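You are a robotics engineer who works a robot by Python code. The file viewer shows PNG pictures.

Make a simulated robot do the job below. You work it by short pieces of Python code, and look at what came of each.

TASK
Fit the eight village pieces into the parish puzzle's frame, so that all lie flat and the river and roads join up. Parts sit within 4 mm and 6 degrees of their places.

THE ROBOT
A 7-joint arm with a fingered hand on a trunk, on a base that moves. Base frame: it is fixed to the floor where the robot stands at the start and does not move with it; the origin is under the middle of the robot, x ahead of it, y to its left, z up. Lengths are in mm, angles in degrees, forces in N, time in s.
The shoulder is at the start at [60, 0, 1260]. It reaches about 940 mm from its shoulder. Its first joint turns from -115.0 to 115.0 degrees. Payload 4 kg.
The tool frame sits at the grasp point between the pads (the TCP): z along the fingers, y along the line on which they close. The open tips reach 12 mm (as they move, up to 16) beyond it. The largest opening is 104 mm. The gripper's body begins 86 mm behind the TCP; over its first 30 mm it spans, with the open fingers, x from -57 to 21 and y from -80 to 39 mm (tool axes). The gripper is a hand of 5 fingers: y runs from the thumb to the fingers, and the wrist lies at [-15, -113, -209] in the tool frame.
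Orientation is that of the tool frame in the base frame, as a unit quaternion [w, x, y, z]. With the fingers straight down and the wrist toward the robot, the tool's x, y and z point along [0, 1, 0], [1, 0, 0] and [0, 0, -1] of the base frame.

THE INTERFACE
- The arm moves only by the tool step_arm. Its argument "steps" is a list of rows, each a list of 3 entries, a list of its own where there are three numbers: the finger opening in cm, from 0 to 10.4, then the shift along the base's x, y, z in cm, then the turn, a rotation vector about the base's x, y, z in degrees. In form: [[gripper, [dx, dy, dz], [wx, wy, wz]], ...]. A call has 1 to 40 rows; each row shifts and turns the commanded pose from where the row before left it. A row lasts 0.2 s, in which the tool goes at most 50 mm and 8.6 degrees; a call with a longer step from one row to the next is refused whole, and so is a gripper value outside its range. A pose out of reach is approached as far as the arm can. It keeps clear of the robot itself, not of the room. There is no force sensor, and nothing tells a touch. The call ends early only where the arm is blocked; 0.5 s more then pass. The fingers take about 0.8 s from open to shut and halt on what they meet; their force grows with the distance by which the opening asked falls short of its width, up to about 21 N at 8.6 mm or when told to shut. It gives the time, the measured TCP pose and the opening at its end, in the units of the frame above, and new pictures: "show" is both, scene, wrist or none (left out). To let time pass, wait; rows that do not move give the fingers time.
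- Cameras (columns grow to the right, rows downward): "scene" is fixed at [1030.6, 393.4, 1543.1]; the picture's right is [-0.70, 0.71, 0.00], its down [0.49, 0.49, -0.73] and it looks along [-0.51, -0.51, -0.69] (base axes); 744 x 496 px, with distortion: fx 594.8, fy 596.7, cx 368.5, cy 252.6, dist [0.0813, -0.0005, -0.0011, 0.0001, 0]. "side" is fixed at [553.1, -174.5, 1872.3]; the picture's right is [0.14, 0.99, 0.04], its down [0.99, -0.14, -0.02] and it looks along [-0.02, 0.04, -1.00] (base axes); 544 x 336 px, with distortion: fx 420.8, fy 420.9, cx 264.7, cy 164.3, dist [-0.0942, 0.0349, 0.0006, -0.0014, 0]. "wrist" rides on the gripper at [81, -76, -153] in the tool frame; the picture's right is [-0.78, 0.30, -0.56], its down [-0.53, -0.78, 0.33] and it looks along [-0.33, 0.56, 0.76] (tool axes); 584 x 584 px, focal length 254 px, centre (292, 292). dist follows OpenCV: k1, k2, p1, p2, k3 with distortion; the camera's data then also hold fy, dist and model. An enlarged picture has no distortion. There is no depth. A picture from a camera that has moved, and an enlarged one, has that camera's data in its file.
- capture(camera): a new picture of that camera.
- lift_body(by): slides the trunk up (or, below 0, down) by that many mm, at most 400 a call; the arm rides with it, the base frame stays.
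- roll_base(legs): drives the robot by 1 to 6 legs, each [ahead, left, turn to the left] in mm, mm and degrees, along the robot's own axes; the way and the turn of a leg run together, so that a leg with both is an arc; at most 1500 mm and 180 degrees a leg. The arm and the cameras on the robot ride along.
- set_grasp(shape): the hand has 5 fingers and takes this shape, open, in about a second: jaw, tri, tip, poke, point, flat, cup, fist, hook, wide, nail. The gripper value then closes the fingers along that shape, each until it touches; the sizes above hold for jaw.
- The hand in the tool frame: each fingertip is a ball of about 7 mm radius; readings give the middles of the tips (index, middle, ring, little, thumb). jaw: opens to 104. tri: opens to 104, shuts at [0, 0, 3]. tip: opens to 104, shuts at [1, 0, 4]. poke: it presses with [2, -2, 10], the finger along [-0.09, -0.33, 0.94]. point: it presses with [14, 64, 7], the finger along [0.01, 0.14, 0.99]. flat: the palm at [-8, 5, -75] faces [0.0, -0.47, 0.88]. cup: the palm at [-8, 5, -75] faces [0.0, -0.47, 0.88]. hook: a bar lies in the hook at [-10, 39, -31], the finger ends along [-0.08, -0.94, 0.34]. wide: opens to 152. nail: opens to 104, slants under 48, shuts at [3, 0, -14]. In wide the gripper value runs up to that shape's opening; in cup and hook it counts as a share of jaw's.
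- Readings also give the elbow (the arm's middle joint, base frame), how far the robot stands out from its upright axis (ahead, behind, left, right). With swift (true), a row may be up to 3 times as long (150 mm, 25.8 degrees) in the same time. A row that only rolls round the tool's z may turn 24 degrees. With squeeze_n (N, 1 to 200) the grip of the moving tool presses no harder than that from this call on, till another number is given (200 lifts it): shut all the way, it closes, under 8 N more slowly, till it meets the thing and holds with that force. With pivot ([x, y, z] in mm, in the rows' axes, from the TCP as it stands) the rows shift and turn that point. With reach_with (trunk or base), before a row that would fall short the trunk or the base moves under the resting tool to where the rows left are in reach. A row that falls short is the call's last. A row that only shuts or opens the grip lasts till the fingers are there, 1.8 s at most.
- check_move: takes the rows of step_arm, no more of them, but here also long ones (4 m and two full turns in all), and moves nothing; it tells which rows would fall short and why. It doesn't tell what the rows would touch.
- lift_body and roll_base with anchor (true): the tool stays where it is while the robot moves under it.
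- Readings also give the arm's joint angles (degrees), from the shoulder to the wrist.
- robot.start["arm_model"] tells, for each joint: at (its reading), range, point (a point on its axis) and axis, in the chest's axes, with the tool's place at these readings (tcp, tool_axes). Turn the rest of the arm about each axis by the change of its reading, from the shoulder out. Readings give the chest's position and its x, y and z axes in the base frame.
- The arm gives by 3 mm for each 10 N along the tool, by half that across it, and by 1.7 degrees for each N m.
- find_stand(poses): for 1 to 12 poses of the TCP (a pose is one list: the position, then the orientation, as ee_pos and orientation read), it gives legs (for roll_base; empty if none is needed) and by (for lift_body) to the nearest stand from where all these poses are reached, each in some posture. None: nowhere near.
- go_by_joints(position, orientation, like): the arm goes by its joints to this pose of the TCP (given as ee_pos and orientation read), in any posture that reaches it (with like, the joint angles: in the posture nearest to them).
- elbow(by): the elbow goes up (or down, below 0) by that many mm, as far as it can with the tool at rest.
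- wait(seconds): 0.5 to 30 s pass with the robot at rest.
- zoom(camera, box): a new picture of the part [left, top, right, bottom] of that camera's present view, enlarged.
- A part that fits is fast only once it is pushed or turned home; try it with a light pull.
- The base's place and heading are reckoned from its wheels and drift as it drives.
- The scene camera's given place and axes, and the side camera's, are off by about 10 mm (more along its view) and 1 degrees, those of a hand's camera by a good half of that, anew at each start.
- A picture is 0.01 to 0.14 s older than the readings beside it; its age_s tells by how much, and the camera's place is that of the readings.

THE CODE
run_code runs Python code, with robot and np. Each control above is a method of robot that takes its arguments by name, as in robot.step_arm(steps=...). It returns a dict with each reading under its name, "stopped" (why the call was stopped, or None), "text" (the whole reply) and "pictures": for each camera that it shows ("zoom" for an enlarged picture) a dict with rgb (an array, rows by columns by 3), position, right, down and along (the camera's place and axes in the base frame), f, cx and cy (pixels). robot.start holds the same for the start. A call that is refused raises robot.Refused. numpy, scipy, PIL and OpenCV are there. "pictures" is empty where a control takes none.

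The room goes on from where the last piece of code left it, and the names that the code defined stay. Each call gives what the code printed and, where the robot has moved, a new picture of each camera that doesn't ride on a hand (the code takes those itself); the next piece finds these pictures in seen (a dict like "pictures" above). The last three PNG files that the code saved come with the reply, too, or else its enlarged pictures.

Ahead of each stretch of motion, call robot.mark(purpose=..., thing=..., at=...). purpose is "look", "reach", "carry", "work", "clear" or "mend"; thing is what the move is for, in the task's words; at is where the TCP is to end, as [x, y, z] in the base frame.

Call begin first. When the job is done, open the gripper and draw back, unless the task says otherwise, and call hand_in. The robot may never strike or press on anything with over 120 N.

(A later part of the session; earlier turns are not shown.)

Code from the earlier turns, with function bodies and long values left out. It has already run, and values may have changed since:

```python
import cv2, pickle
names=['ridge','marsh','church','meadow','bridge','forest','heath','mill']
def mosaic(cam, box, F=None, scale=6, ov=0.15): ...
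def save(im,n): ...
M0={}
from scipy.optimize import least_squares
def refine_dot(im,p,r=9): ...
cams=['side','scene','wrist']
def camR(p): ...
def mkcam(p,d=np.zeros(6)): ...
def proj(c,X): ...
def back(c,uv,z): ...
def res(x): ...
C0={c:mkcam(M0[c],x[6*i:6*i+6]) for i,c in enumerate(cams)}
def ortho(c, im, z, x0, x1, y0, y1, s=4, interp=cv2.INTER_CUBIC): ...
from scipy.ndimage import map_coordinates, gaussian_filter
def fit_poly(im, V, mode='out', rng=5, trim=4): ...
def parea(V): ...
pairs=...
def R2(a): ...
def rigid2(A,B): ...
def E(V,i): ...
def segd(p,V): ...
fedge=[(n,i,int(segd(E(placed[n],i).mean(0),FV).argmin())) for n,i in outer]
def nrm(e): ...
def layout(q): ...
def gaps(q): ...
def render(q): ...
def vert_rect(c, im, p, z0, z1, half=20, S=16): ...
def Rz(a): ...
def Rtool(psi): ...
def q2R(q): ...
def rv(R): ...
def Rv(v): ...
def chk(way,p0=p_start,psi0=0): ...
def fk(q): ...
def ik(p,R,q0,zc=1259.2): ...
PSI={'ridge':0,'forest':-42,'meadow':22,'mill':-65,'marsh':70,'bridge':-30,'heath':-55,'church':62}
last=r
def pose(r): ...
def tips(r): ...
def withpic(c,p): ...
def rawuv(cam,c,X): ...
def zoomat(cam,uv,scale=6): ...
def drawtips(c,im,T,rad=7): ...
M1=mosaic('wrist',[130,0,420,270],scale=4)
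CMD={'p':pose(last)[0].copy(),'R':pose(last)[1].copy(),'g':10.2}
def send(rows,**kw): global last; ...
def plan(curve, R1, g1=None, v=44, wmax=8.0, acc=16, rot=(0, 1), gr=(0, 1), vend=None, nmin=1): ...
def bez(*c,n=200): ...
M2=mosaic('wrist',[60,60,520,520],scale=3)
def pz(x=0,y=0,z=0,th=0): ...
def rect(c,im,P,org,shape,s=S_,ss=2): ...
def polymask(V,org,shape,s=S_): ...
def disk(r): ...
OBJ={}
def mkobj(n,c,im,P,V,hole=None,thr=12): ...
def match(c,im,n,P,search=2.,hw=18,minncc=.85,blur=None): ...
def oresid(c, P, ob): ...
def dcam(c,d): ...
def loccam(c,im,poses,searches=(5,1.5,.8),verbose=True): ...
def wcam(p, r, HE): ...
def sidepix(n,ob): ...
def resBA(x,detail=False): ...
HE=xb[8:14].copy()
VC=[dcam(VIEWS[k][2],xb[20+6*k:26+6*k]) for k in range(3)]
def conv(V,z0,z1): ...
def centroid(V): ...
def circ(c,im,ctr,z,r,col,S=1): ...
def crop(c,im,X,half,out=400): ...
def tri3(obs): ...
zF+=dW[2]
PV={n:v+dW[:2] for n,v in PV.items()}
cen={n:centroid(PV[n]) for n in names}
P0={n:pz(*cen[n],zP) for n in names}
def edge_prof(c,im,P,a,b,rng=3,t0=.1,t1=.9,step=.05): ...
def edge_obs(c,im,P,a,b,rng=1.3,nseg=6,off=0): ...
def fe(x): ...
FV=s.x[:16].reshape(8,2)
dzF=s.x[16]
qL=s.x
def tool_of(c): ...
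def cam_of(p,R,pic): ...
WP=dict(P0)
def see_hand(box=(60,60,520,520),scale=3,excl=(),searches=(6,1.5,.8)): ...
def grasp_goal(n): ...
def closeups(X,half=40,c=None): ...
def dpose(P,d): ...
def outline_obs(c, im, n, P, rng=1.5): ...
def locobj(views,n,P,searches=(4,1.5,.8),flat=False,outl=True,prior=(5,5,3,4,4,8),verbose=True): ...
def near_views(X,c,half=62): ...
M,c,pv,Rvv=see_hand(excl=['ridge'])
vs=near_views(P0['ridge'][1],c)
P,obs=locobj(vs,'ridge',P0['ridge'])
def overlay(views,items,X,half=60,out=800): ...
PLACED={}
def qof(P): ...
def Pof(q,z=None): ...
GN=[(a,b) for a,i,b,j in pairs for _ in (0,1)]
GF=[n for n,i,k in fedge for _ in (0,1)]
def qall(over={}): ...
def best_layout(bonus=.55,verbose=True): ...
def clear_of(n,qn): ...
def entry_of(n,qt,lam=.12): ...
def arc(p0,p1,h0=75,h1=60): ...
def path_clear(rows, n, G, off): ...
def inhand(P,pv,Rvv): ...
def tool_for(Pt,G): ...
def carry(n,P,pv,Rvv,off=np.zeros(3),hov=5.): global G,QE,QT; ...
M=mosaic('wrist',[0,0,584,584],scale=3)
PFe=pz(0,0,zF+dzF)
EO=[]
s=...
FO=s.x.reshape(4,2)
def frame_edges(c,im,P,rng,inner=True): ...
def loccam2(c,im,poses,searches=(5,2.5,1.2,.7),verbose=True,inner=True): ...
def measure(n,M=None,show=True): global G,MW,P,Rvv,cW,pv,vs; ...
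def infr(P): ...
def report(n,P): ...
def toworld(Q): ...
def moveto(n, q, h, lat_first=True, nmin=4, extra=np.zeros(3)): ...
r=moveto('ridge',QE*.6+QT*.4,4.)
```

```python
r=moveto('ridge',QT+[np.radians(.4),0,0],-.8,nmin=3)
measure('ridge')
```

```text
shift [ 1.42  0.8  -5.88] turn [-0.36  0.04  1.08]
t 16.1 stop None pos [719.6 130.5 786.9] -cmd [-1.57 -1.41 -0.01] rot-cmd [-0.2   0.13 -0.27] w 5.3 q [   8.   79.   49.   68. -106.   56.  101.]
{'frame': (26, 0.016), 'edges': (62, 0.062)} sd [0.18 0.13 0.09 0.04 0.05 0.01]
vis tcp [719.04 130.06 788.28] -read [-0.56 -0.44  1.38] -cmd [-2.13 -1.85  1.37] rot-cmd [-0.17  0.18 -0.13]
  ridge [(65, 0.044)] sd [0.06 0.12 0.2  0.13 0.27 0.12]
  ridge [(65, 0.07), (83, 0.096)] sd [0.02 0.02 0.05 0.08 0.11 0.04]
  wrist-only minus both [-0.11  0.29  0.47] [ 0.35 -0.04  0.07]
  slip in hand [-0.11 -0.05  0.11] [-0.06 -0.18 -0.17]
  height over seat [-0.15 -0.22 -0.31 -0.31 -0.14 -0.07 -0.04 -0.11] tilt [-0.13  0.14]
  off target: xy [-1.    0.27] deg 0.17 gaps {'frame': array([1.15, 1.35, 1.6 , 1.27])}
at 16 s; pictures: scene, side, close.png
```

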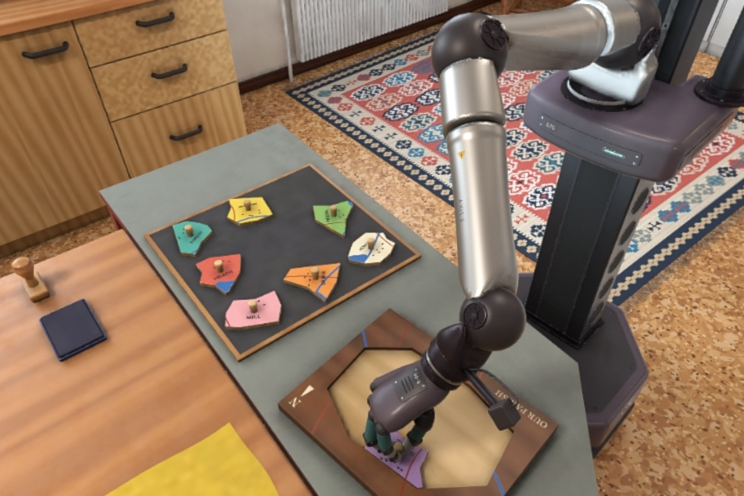

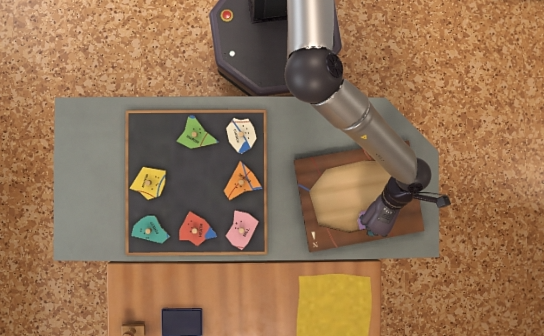

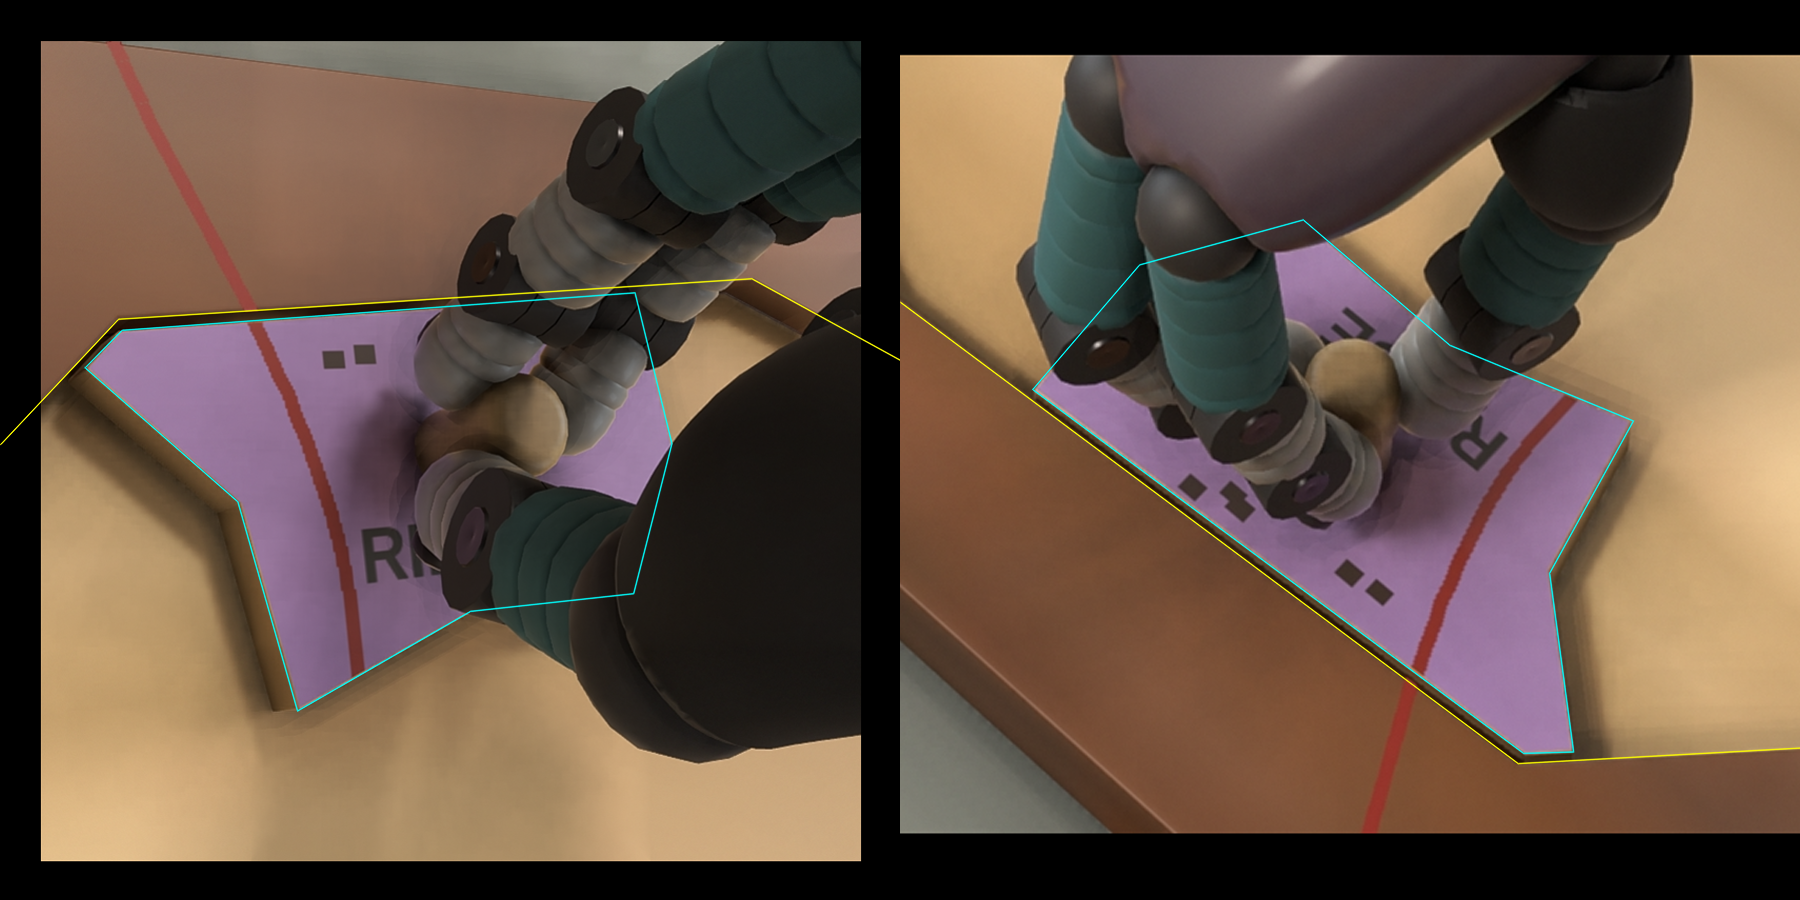

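```python
r=send([[0,[.07,-.01,0.01],[0,0,0]],[0,[.06,-.01,0],[0,0,0]]])
measure('ridge')
```

```text
t 16.8 stop None pos [720.4 131.2 788. ] -cmd [-2.07 -0.51  0.99] rot-cmd [ 0.06  0.15 -0.26] w 5.5 q [   8.   79.   49.   67. -106.   56.  100.]
{'frame': (26, 0.015), 'edges': (63, 0.062)} sd [0.19 0.14 0.09 0.04 0.05 0.02]
vis tcp [720.02 129.97 788.16] -read [-0.38 -1.23  0.16] -cmd [-2.45 -1.74  1.15] rot-cmd [-0.17  0.25 -0.06]
  ridge [(62, 0.043)] sd [0.06 0.12 0.2  0.13 0.28 0.12]
  ridge [(62, 0.07), (82, 0.086)] sd [0.02 0.03 0.05 0.08 0.11 0.04]
  wrist-only minus both [-0.12  0.27  0.47] [ 0.3  -0.01  0.03]
  slip in hand [-0.49  0.07  0.13] [0.03 0.04 0.15]
  height over seat [-0.06 -0.19 -0.29 -0.3  -0.19 -0.08 -0.01 -0.06] tilt [-0.1   0.24]
  off target: xy [-0.53  0.25] deg 0.4 gaps {'frame': array([0.96, 1.13, 1.33, 0.65])}
at 17 s; pictures: scene, side, close.png
```

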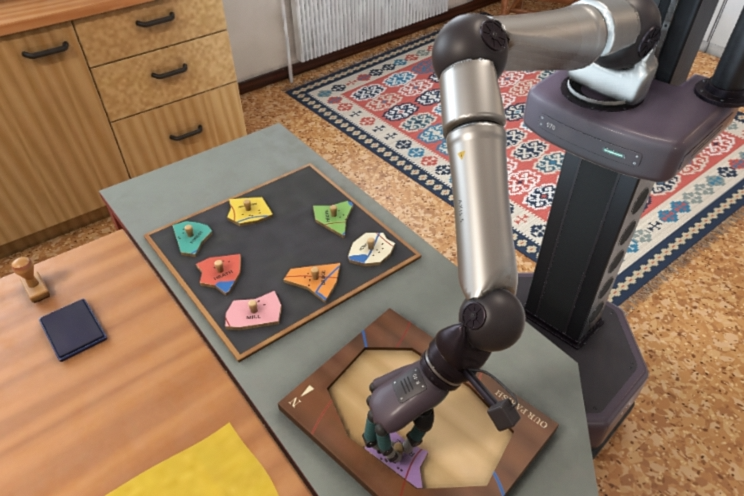

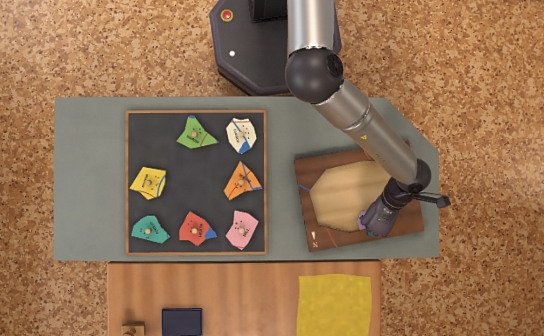

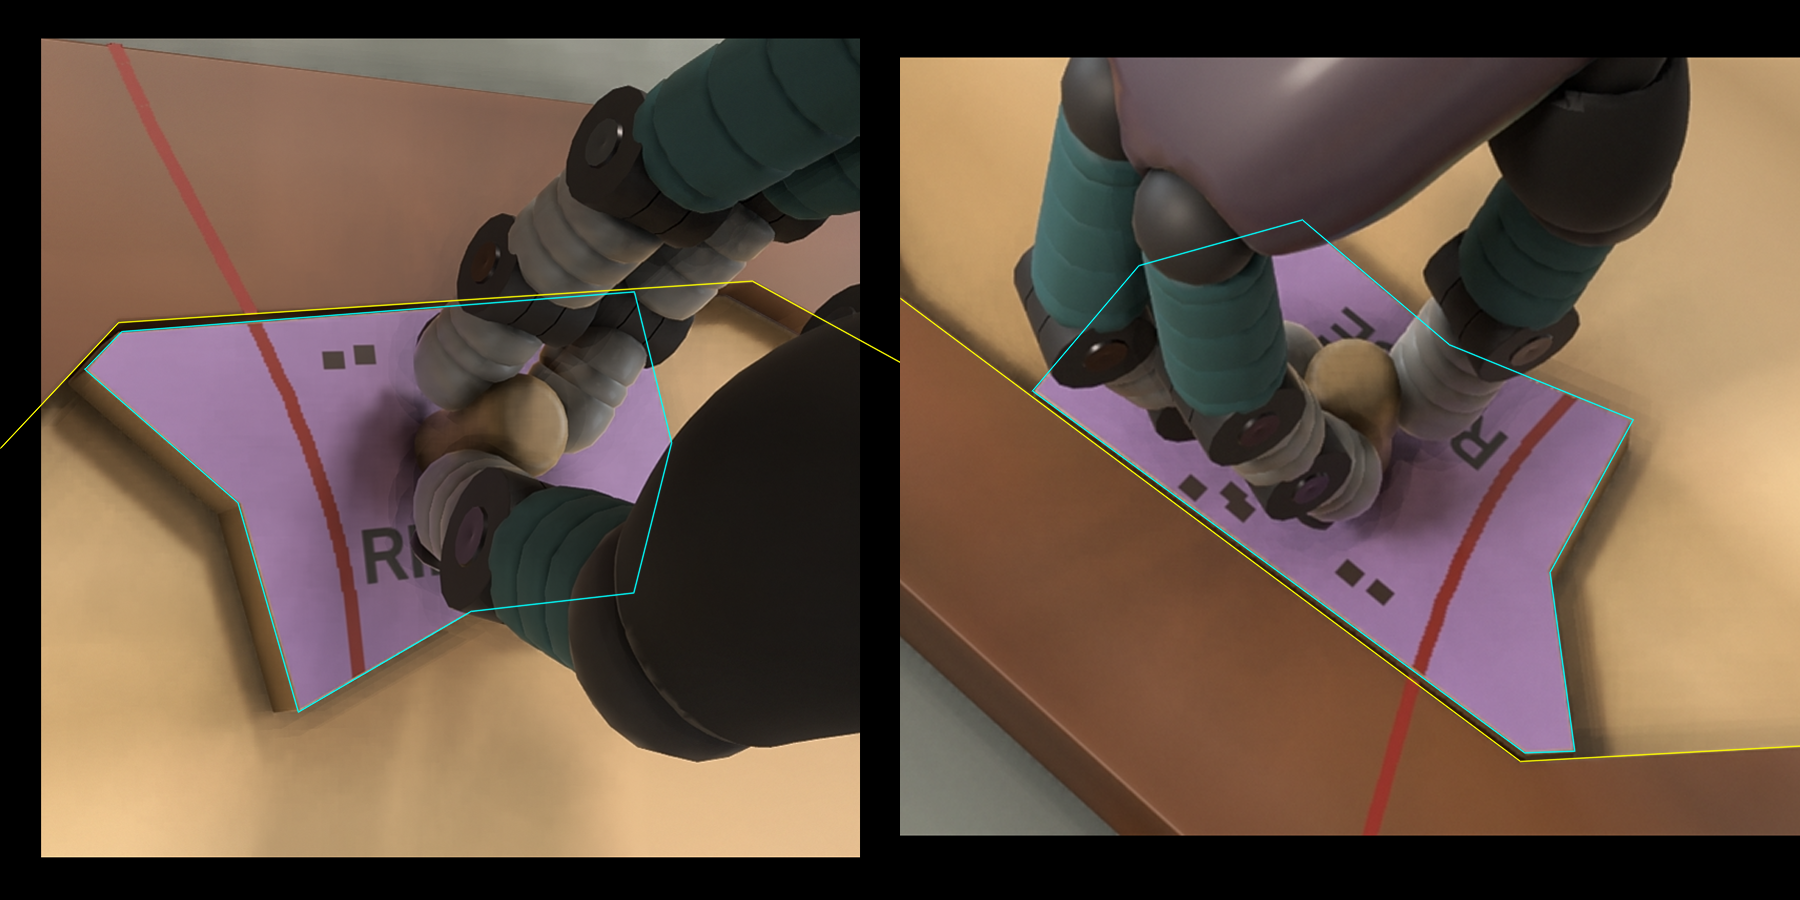

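```python
robot.mark(purpose='clear',thing='ridge piece',at=[720,130,830])
r=send([[1.0,[0,0,0],[0,0,0]],[1.7,[0,0,0],[0,0,0]],[2.5,[0,0,0],[0,0,0]]]); print(r['fingertips'])
measure('ridge')
```

```text
t 18.8 stop None pos [722.2 131.8 786.6] -cmd [-0.27  0.09 -0.41] rot-cmd [-0.1   0.19 -0.17] w 24.6 q [   8.   79.   49.   67. -106.   56.  100.]
[[7.5, 18.5, 3.4], [-8.8, 19.1, 4.0], [-25.1, -7.2, -56.9], [-36.0, -7.8, -62.6], [-0.1, -20.9, 3.5]]
{'mill': (2, 0.14), 'frame': (26, 0.018), 'edges': (61, 0.06)} sd [0.11 0.06 0.06 0.02 0.03 0.01]
vis tcp [720.67 130.09 787.32] -read [-1.53 -1.71  0.72] -cmd [-1.8  -1.62  0.31] rot-cmd [-0.18  0.2  -0.05]
  ridge [(61, 0.042)] sd [0.05 0.12 0.2  0.12 0.25 0.09]
  ridge [(62, 0.061), (63, 0.083)] sd [0.03 0.03 0.05 0.07 0.12 0.04]
  wrist-only minus both [-0.09  0.17  0.31] [ 0.18 -0.08 -0.  ]
  slip in hand [-0.8  -0.19  0.89] [0.03 0.03 0.02]
  height over seat [-0.02 -0.13 -0.23 -0.24 -0.15 -0.05  0.02 -0.02] tilt [-0.08  0.22]
  off target: xy [-0.66  0.18] deg 0.42 gaps {'frame': array([1.11, 1.28, 1.48, 0.76])}
at 19 s; pictures: scene, side, close.png
```

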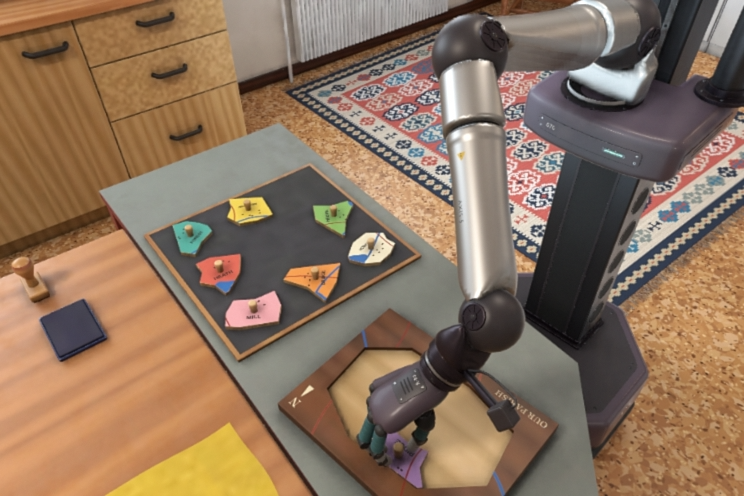

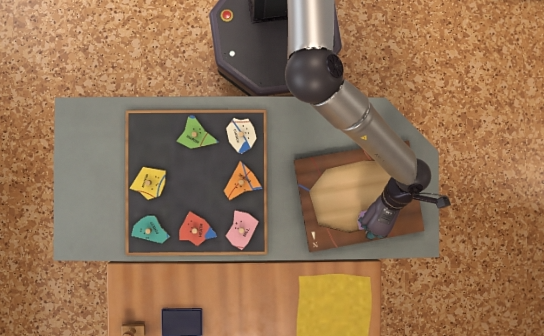

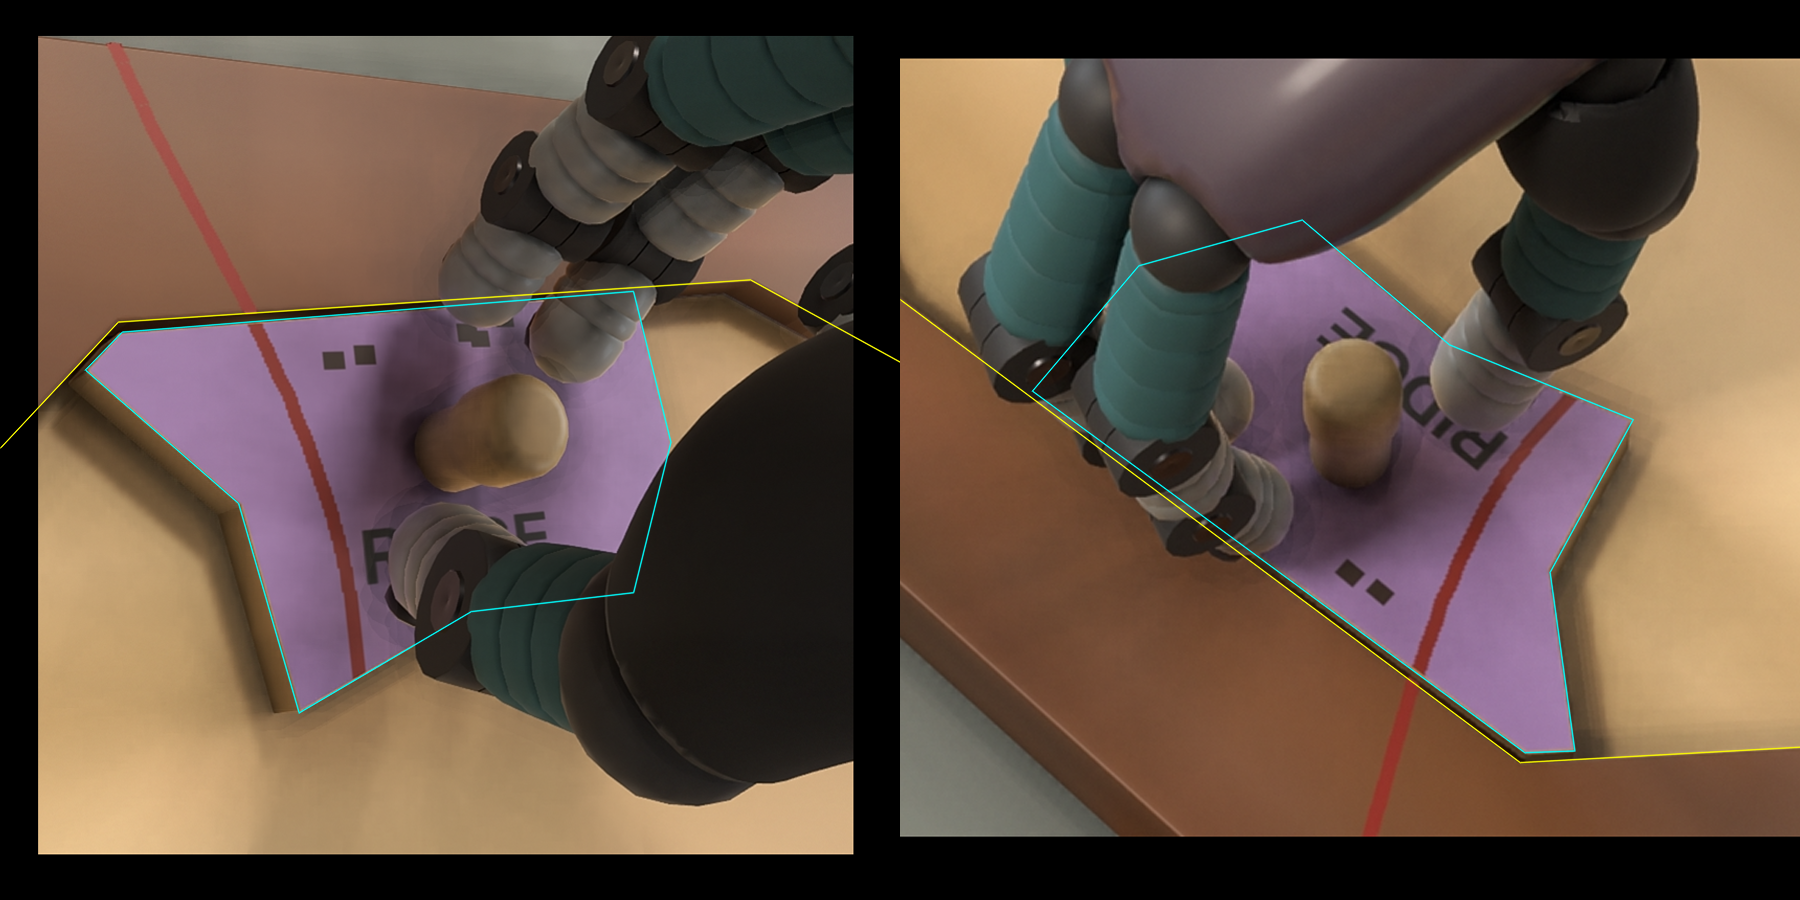

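```python
def settle(n):
    WP[n]=toworld(Pof(qof(infr(P)),zF-.1)); PLACED[n]=qof(infr(P))
def hand_clear(rows,skip=()):
    # fingertips against the knobs on the way
    p=CMD['p'].copy(); R=CMD['R'].copy(); worst=99
    for g,d,w_ in rows:
        for _ in range(5):
            p=p+np.array(d)*2; R=Rv(np.array(w_)/5)@R; y=g*5+7
            for t in np.array([[8.5,y,3.5],[-9,y,3.5],[0,-y,3]])@R.T+p:
                for m in names:
                    k=WP[m][1]; worst=min(worst,np.hypot(max(np.linalg.norm(t[:2]-k[:2])-7,0),max(t[2]-k[2]-22,0))-7)
    return worst
OFF=np.array([-1.8,-1.,.6])
def reach(n,up=14):
    goal=grasp_goal(n)+[0,0,up]-OFF
    rows=plan(arc(CMD['p'],goal,55,40),Rtool(PSI[n]),2.8,rot=(.06,.92),gr=(0,.5),vend=12)
    hc=hand_clear(rows); t=robot.check_move(steps=rows)['text'].split('\n')[0]; print(len(rows),'rows, clearance',hc,t)
    assert hc>2.5 and t.startswith('every')
    robot.mark(purpose='reach',thing=n+' piece',at=[float(z) for z in np.round(grasp_goal(n))])
    return send(rows)
def survey(ns=None,verbose=True):
    # frame and placed pieces, from the fixed cameras
    Ms=mosaic('side',[290,135,430,255],scale=6); Mc=mosaic('scene',[300,330,540,496],scale=5)
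    views=[(withpic(C0['side'],Ms),Ms['rgb']),(withpic(C0['scene'],Mc),Mc['rgb'])]
    F,_=locobj(views,'frame',WP['frame'],(2,.8),flat=True,outl=False,verbose=False); print('frame moved',F[0]@[655,100,0]+F[1]-[655,100,zF],rv(F[0])[2].round(3))
    out={}
    for n in (ns or PLACED):
        Q,_=locobj(views,n,WP[n],(2.5,1.2,.8),verbose=False); out[n]=Q
        V=np.c_[OBJ[n]['V'],np.zeros(len(OBJ[n]['V']))]@Q[0].T+Q[1]
        print(n,'moved',Q[1]-WP[n][1],rv(Q[0]@WP[n][0].T),'height',(V[:,2]-zF).min().round(2),(V[:,2]-zF).max().round(2))
    save(ortho(views[0][0],views[0][1],zF,515,795,-70,280,4),'top.png')
    return views,F,out
settle('ridge')
r=reach('forest')
M,c,pv,Rvv=see_hand(box=(0,60,584,584),scale=3,excl=list(PLACED)); save(M['rgb'],'w.png')
views,F,out=survey()
```

```text
18 rows, clearance 3.3038675116776304 every row is in reach
t 23.8 stop None pos [ 665.5 -462.2  799.6] -cmd [-0.59  0.37  0.66] rot-cmd [ 0.09 -0.21  0.05] w 26.9 q [ 55.  86.  52.  43. -80.  36.  37.]
{'meadow': (59, 0.019), 'forest': (39, 0.019), 'heath': (48, 0.017)}
vis tcp [ 665.02 -462.09  799.56] -read [-0.48  0.11 -0.04] -cmd [-1.08  0.47  0.62] rot-cmd [ 0.   -0.02  0.04]
frame moved [-0.03  0.02  0.  ] 0.011
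ridge moved [0.03 0.07 0.12] [-0.07  0.04 -0.02] height -0.05 0.08
at 24 s; pictures: scene, side, w.png, top.png
```

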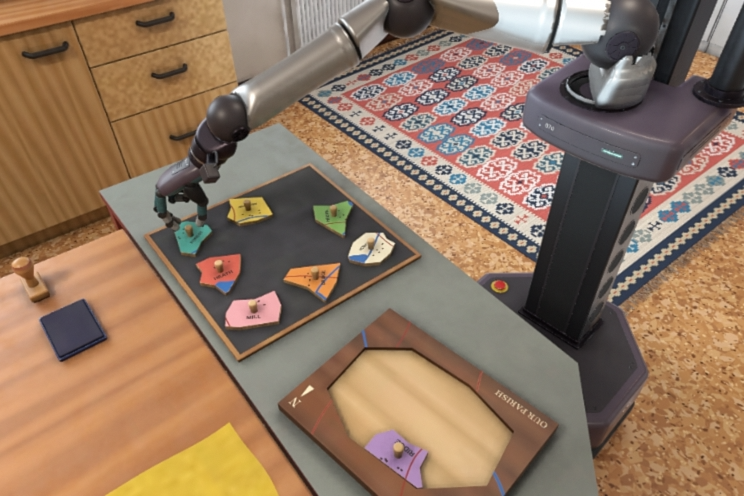

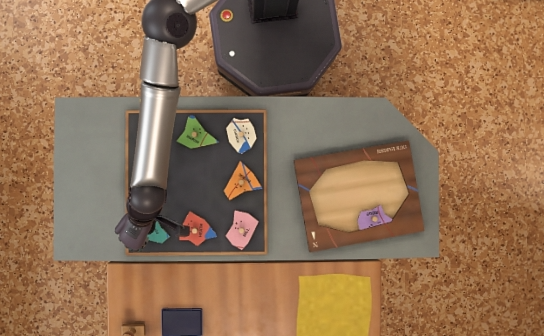

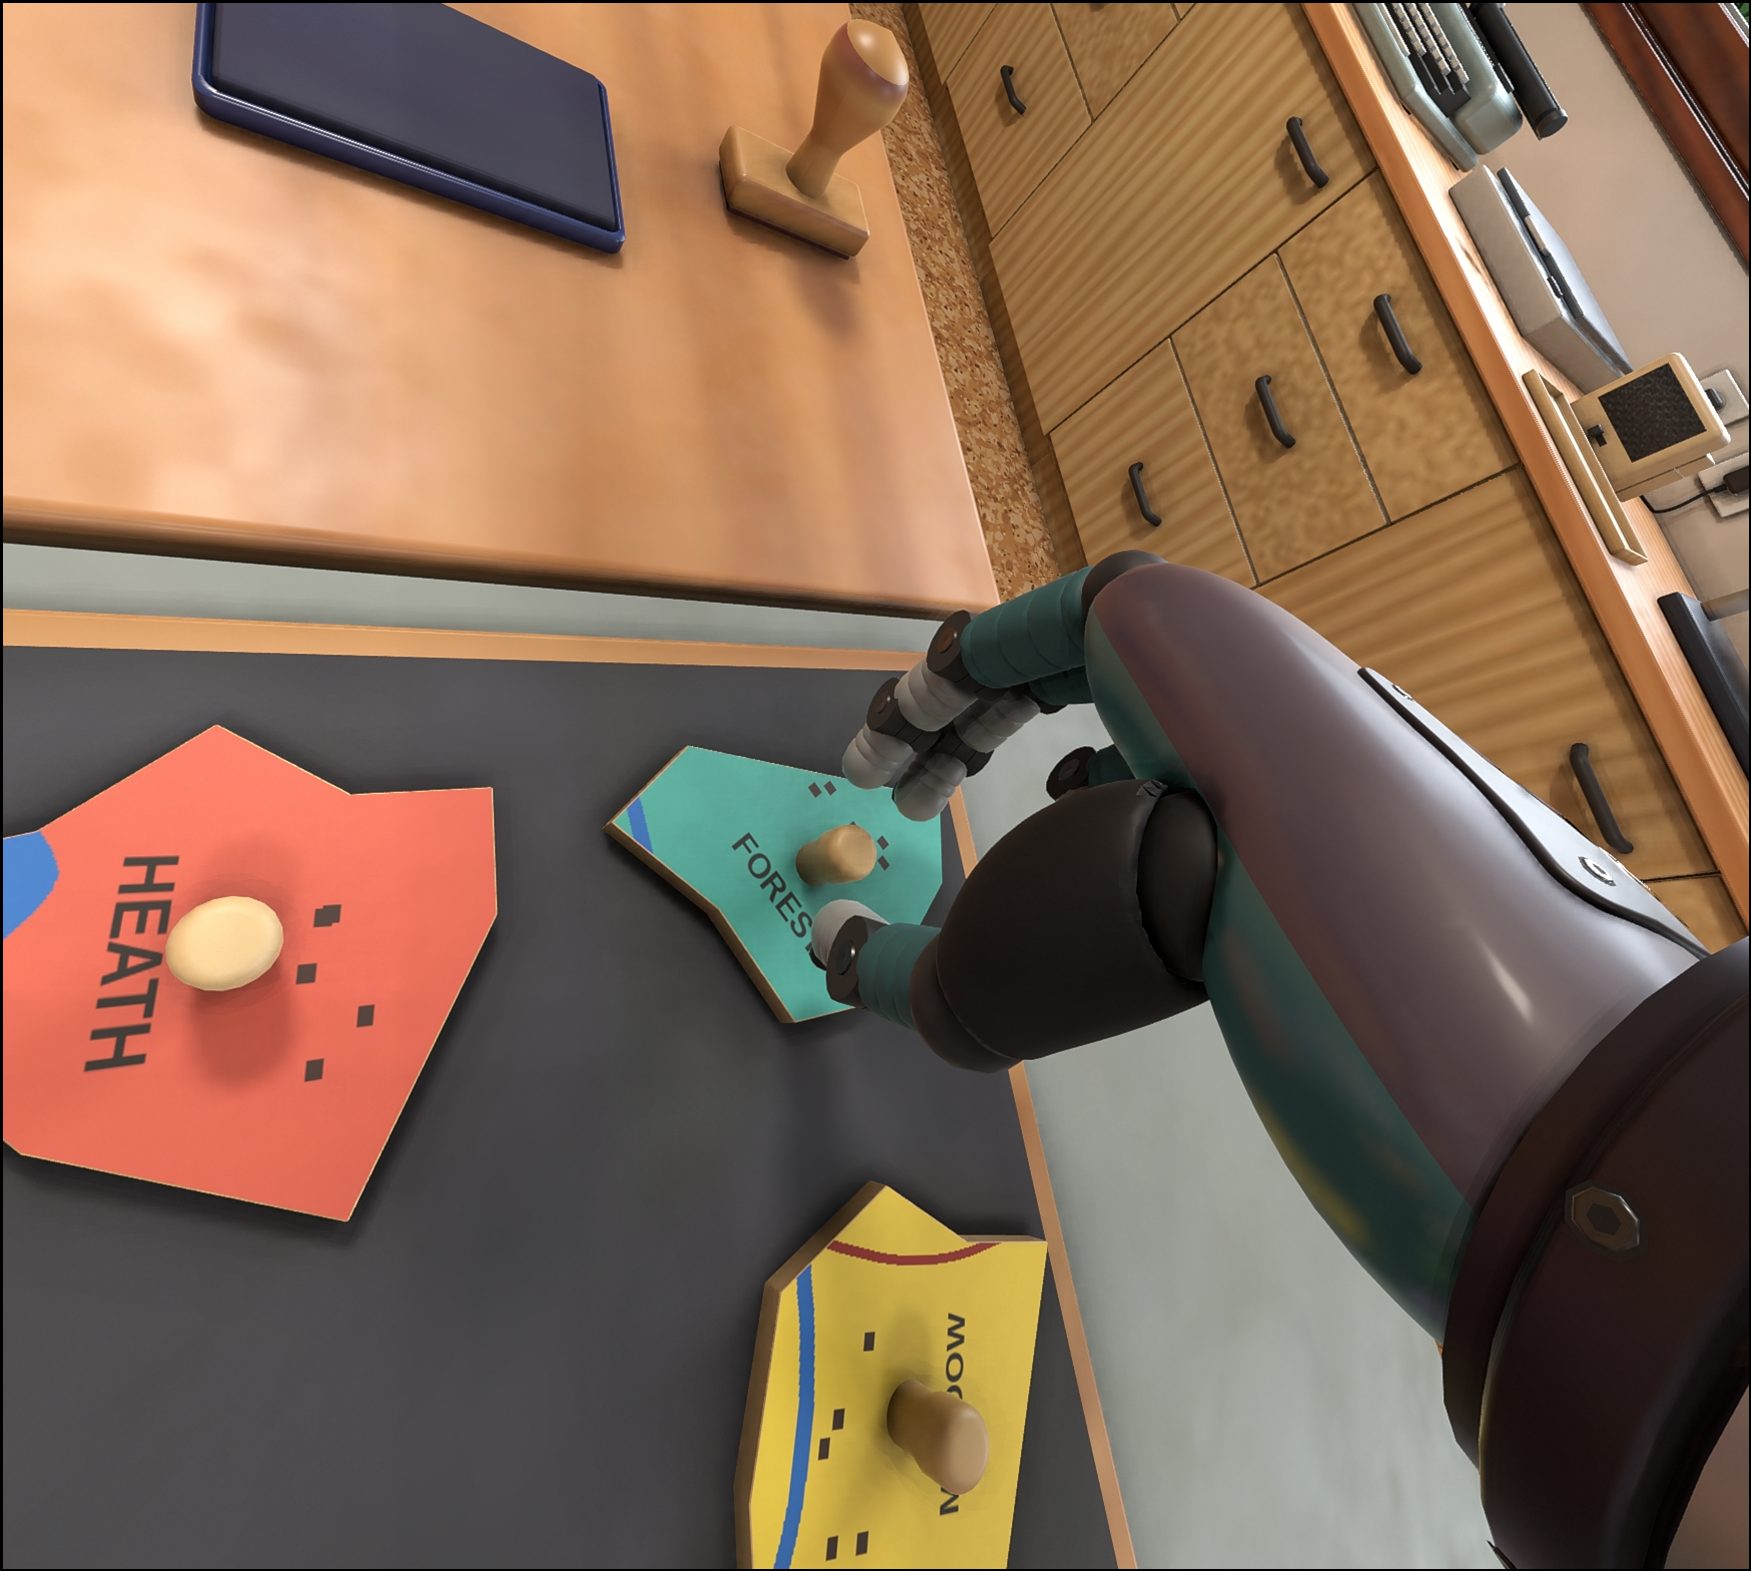

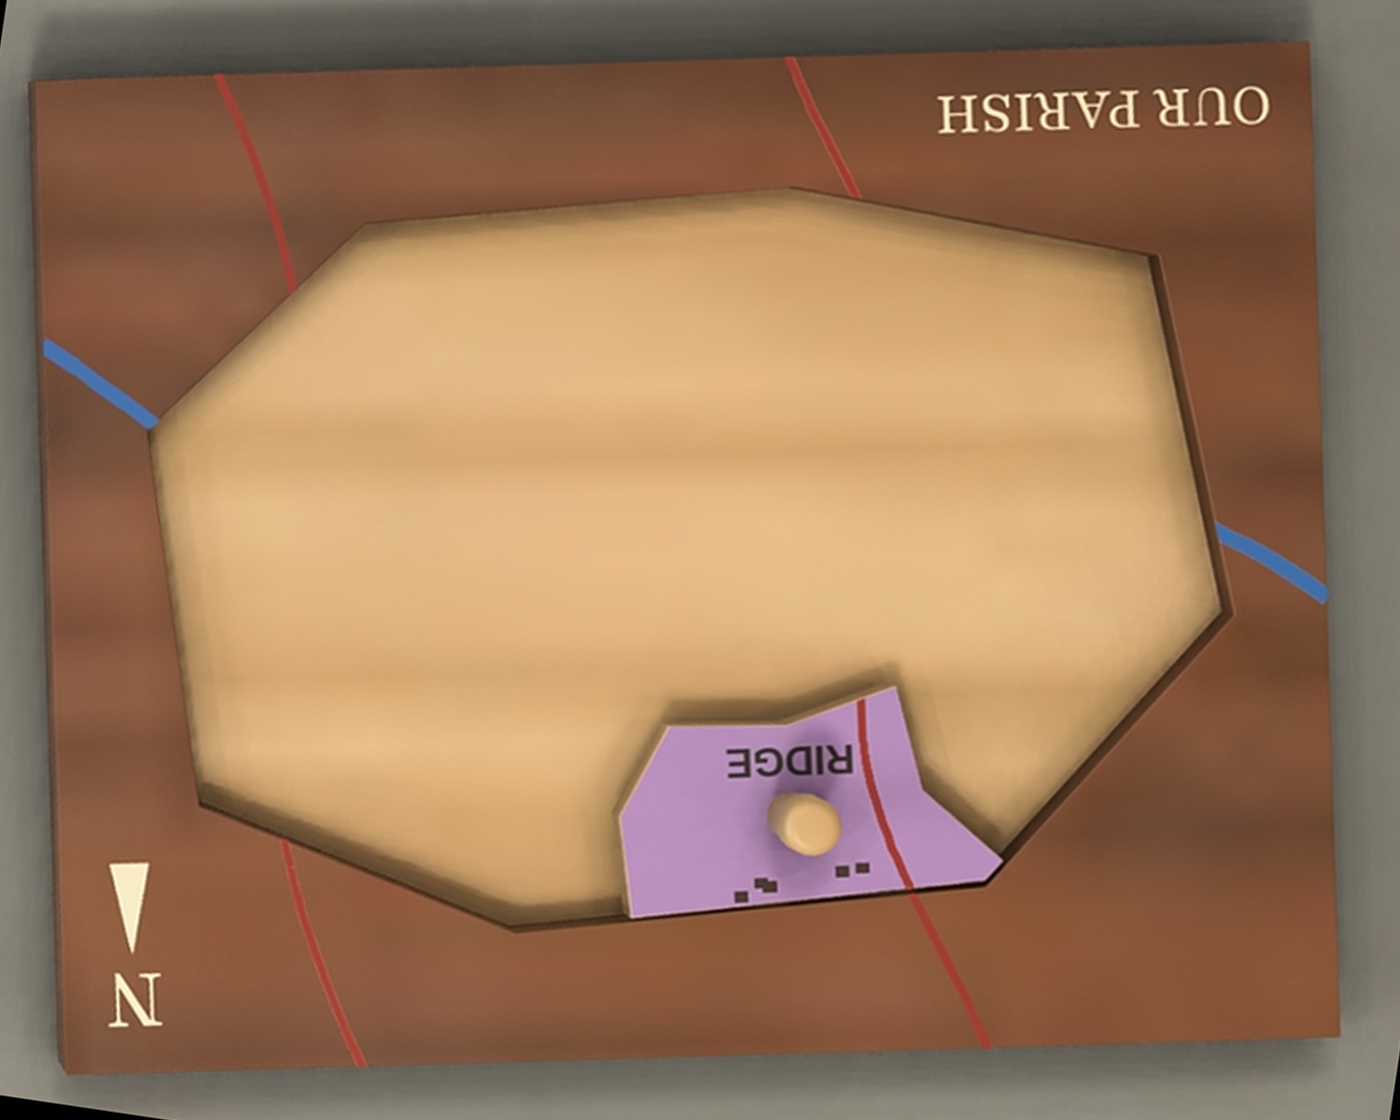

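```python
def adopt(out):
    for n,Q in out.items(): PLACED[n]=qof(infr(Q)); WP[n]=toworld(Pof(PLACED[n],zF))
adopt(out)
GZ=19.2
def grasp_goal(n): return P0[n][1]+Rtool(PSI[n])@[1.2,-.4,0]+[0,0,GZ]
def grab(n):
    global pv,Rvv,P,vs,c
    d=grasp_goal(n)-pv; print('shift',d); c0=CMD['p']
    rows=plan(bez(c0,c0+[d[0],d[1],d[2]*.4],c0+d),CMD['R'],2.4,v=12,acc=6,nmin=3)
    r=send(rows+[[2.4,[0,0,0],[0,0,0]],[0,[0,0,0],[0,0,0]]],squeeze_n=8); print(r['fingertips'])
    MW=mosaic('wrist',[0,60,584,584],scale=3); c,ob=loccam2(wcam(MW,None,HE),MW['rgb'],{k:v for k,v in WP.items() if k!=n})
    pv,Rvv=tool_of(c); print('vis tcp - goal',pv-grasp_goal(n),'-cmd',pv-CMD['p'])
    vs=near_views(P0[n][1],c); P,_=locobj(vs,n,P0[n]); print('piece moved',P[1]-P0[n][1],rv(P[0]),'in hand',inhand(P,pv,Rvv)[1])
    save(overlay(vs,[(OBJ[n]['V'],P,(0,255,255))],P[1],60,700),'close.png')
grab('forest')
```

```text
shift [  0.63  -1.61 -13.42]
t 26.5 stop None pos [ 665.9 -465.3  785.8] -cmd [-0.82 -1.12  0.29] rot-cmd [ 0.05 -0.1  -0.2 ] w 7.3 q [ 54.  87.  52.  41. -80.  35.  36.]
[[8.8, 9.1, 4.2], [-8.4, 8.0, 3.9], [-24.7, -8.0, -62.0], [-36.3, -7.9, -67.8], [0.2, -12.1, 3.0]]
{'meadow': (52, 0.017), 'heath': (45, 0.015)} sd [0.6  0.55 0.3  0.18 0.19 0.03]
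vis tcp - goal [-0.51 -0.55 -0.67] -cmd [-1.58 -0.08 -0.04]
  forest [(83, 0.075), (96, 0.14)] sd [0.02 0.04 0.04 0.06 0.08 0.07]
piece moved [-0.42  0.17  0.63] [0.25 0.68 0.45] in hand [-0.61 -0.04 17.9 ]
at 26 s; pictures: scene, side, close.png
```

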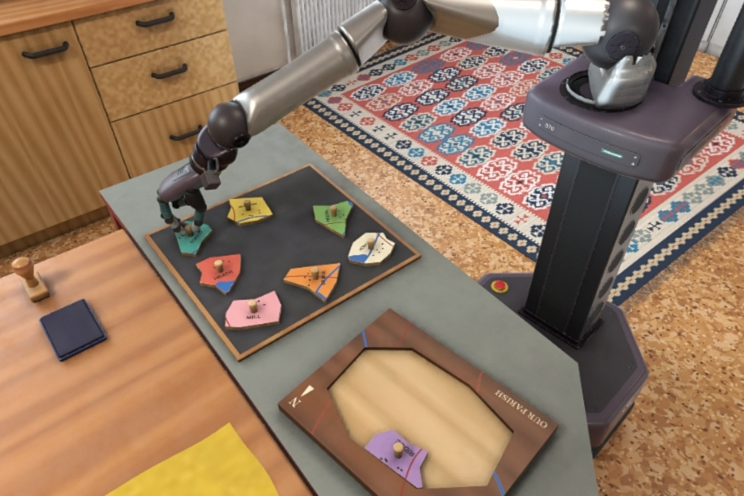

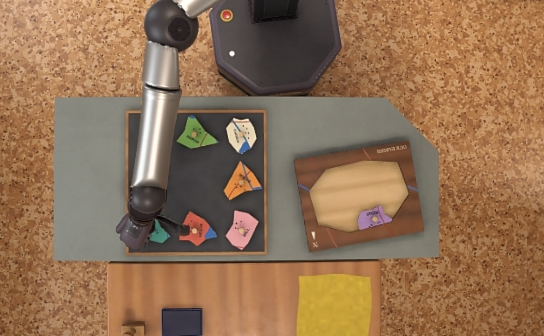

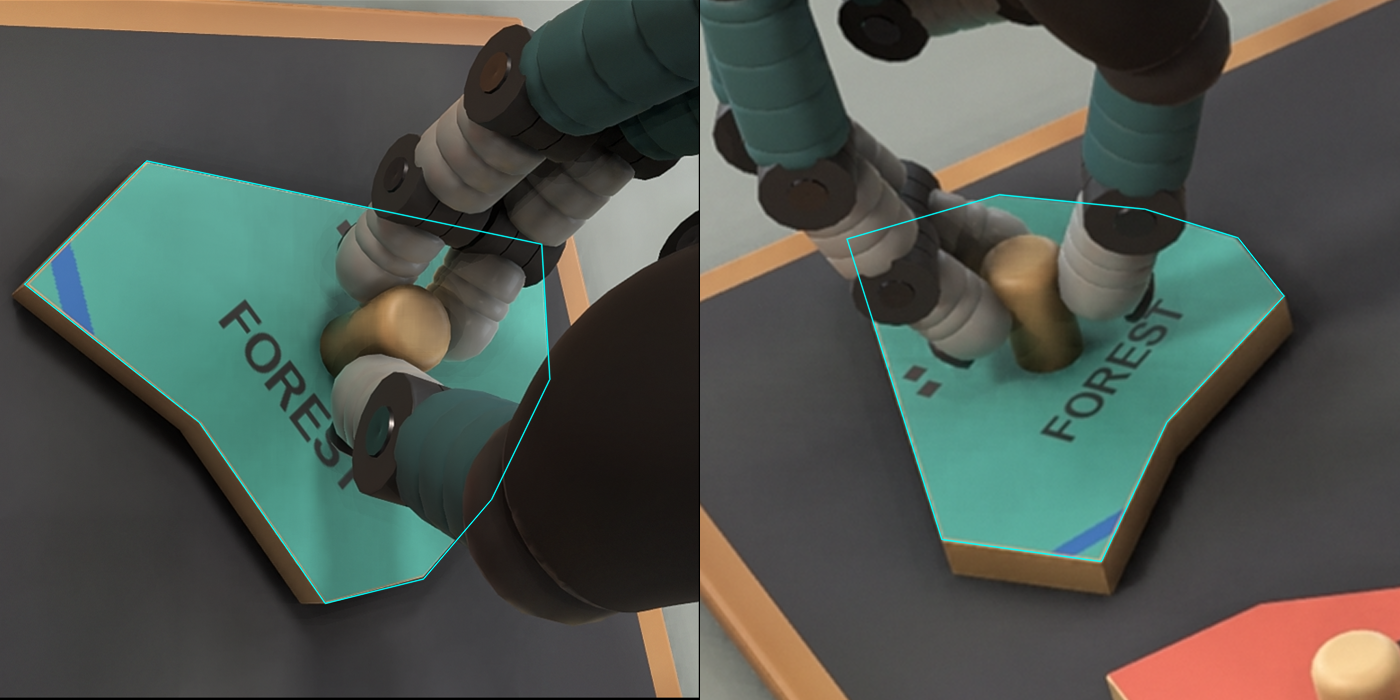

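```python
def refit_outline(n,views,P,apply=True):
    V=OBJ[n]['V']; rows_=[]
    for c_,im in views:
        ob=np.array(outline_obs(c_,im,n,P,1.2))
        if not len(ob): continue
        e=oresid(c_,P,ob); res_=c_['f']/np.linalg.norm(P[1]-c_['t'])
        for o,ee in zip(ob,e): rows_.append((int(segd(o[:2],V).argmin()),*(o[:2]+ee*o[2:4]),min(res_,5)/3))
    A=np.array(rows_); k=A[:,0].astype(int)
    def f(x):
        W=x.reshape(-1,2); N=np.array([nrm(E(W,i)) for i in range(len(W))])
        return np.r_[(((A[:,1:3]-W[k])*N[k]).sum(1)+.2)*A[:,3]/.1,(x-V.ravel())/.5]
    s=least_squares(f,V.ravel(),loss='soft_l1'); W=s.x.reshape(-1,2)
    print(n,np.array([(E(W,i)-E(V,i)).mean(0)@nrm(E(V,i)) for i in range(len(V))]),np.median(np.abs(s.fun)).round(2))
    if apply: OBJ[n]['V']=W; PV[n]=W+cen[n]
base_views=[(C0[k],M0[k]['rgb']) for k in cams]+[(VC[1],M1['rgb']),(VC[2],M2['rgb'])]
for n in names: refit_outline(n,base_views,P0[n])
keep=dict(PLACED); PLACED.clear()
s=least_squares(lambda q:np.concatenate([gaps(q)[0]-q[24],gaps(q)[1]-q[25]]),qL,loss='soft_l1',f_scale=.2); qL=s.x; PLACED.update(keep)
print(qL[24:],*gaps(qL),sep='\n')
P,_=locobj(vs,'forest',P)
r=carry('forest',P,pv,Rvv,off=OFF,hov=4.5)
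measure('forest')
```

```text
ridge [-0.06  0.14  0.05 -0.08 -0.05  0.04  0.15  0.12] 0.51
marsh [-0.13 -0.3  -0.22 -0.12 -0.24 -0.63 -0.17 -0.06  0.  ] 1.51
church [ 0.11  0.12  0.12  0.18  0.02 -0.72 -0.55 -0.01  0.1   0.02] 0.34
meadow [-0.1   0.    0.12 -0.15 -0.08 -0.34 -0.11] 0.38
bridge [-0.05  0.05 -0.33 -0.25 -0.35 -0.27] 0.82
forest [-0.52 -0.59 -0.58 -0.49 -0.3  -0.16 -0.49 -0.57] 1.1
heath [-0.05 -0.3  -0.41 -0.33 -0.34 -0.08 -0.29 -0.05 -0.29] 0.54
mill [ 0.16  0.1   0.12  0.07 -0.15 -0.08  0.06  0.04] 0.72
[0.89 1.23]
[1.3  0.61 0.45 1.22 1.14 0.79 0.84 1.07 0.7  1.02 0.93 0.69 0.47 0.57 0.62 0.87 0.86 1.16 0.77 0.83 0.67 0.95 0.95 0.89 0.92 0.98 0.94 1.11 0.85 1.12 0.9
 0.91 0.96 1.19 0.69 0.55 0.48 0.76 0.98 0.91 0.97 0.8  1.23 1.33 0.72 0.79 1.61 0.38 1.35 0.98]
[0.84 1.11 0.96 0.92 1.22 1.05 1.26 1.37 1.36 1.3  1.11 1.18 1.3  1.41 1.27 1.04 1.3  1.36 1.6  1.48 1.4  1.61 1.25 1.3  1.43 1.35 0.97 0.95 0.93 1.08]
  forest [(81, 0.153), (94, 0.037)] sd [0.03 0.05 0.05 0.06 0.09 0.07]
layout min gap 0.72 frame 0.24
target 69.66931083547212 [679.15 192.37] {'ridge': array([1.16, 1.17, 1.67, 1.9 ]), 'frame': array([0.84, 0.57, 1.07, 0.81])} 
entry 70.87046349346662 [676.17 191.07] {'ridge': array([3.11, 2.56, 1.69, 1.35]), 'frame': array([2.14, 1.28, 4.87, 2.87])}
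20 rows, clearance 10.045364487414417 every row is in reach
t 31.6 stop None pos [676.2 193.9 800.9] -cmd [-1.66  1.53  0.35] rot-cmd [ 0.31 -0.15 -0.39] w 7.3 q [ 20.  79.  57.  78. -98.  28.  43.]
{'ridge': (22, 0.062), 'frame': (114, 0.018), 'edges': (77, 0.091)} sd [0.1  0.05 0.07 0.01 0.03 0.01]
vis tcp [675.32 190.61 801.05] -read [-0.88 -3.29  0.15] -cmd [-2.54 -1.76  0.5 ] rot-cmd [ 0.17 -0.16 -0.3 ]
  forest [(69, 0.054)] sd [0.11 0.06 0.17 0.3  0.46 0.15]
  forest [(70, 0.154), (69, 0.095)] sd [0.03 0.02 0.05 0.19 0.17 0.07]
  wrist-only minus both [-0.35  0.01  1.22] [ 0.51 -2.93 -0.01]
  slip in hand [ 0.06  0.05 -0.12] [-0.94  1.25 -0.15]
  height over seat [13.   13.21 12.78 12.57 11.93 11.38 11.98 12.6 ] tilt [-0.75  1.17]
  off target: xy [-3.64 -1.96] deg 0.75 gaps {'ridge': array([3.01, 2.67, 0.96, 0.84]), 'frame': array([2.47, 1.84, 5.66, 4.32])}
at 32 s; pictures: scene, side, close.png
```

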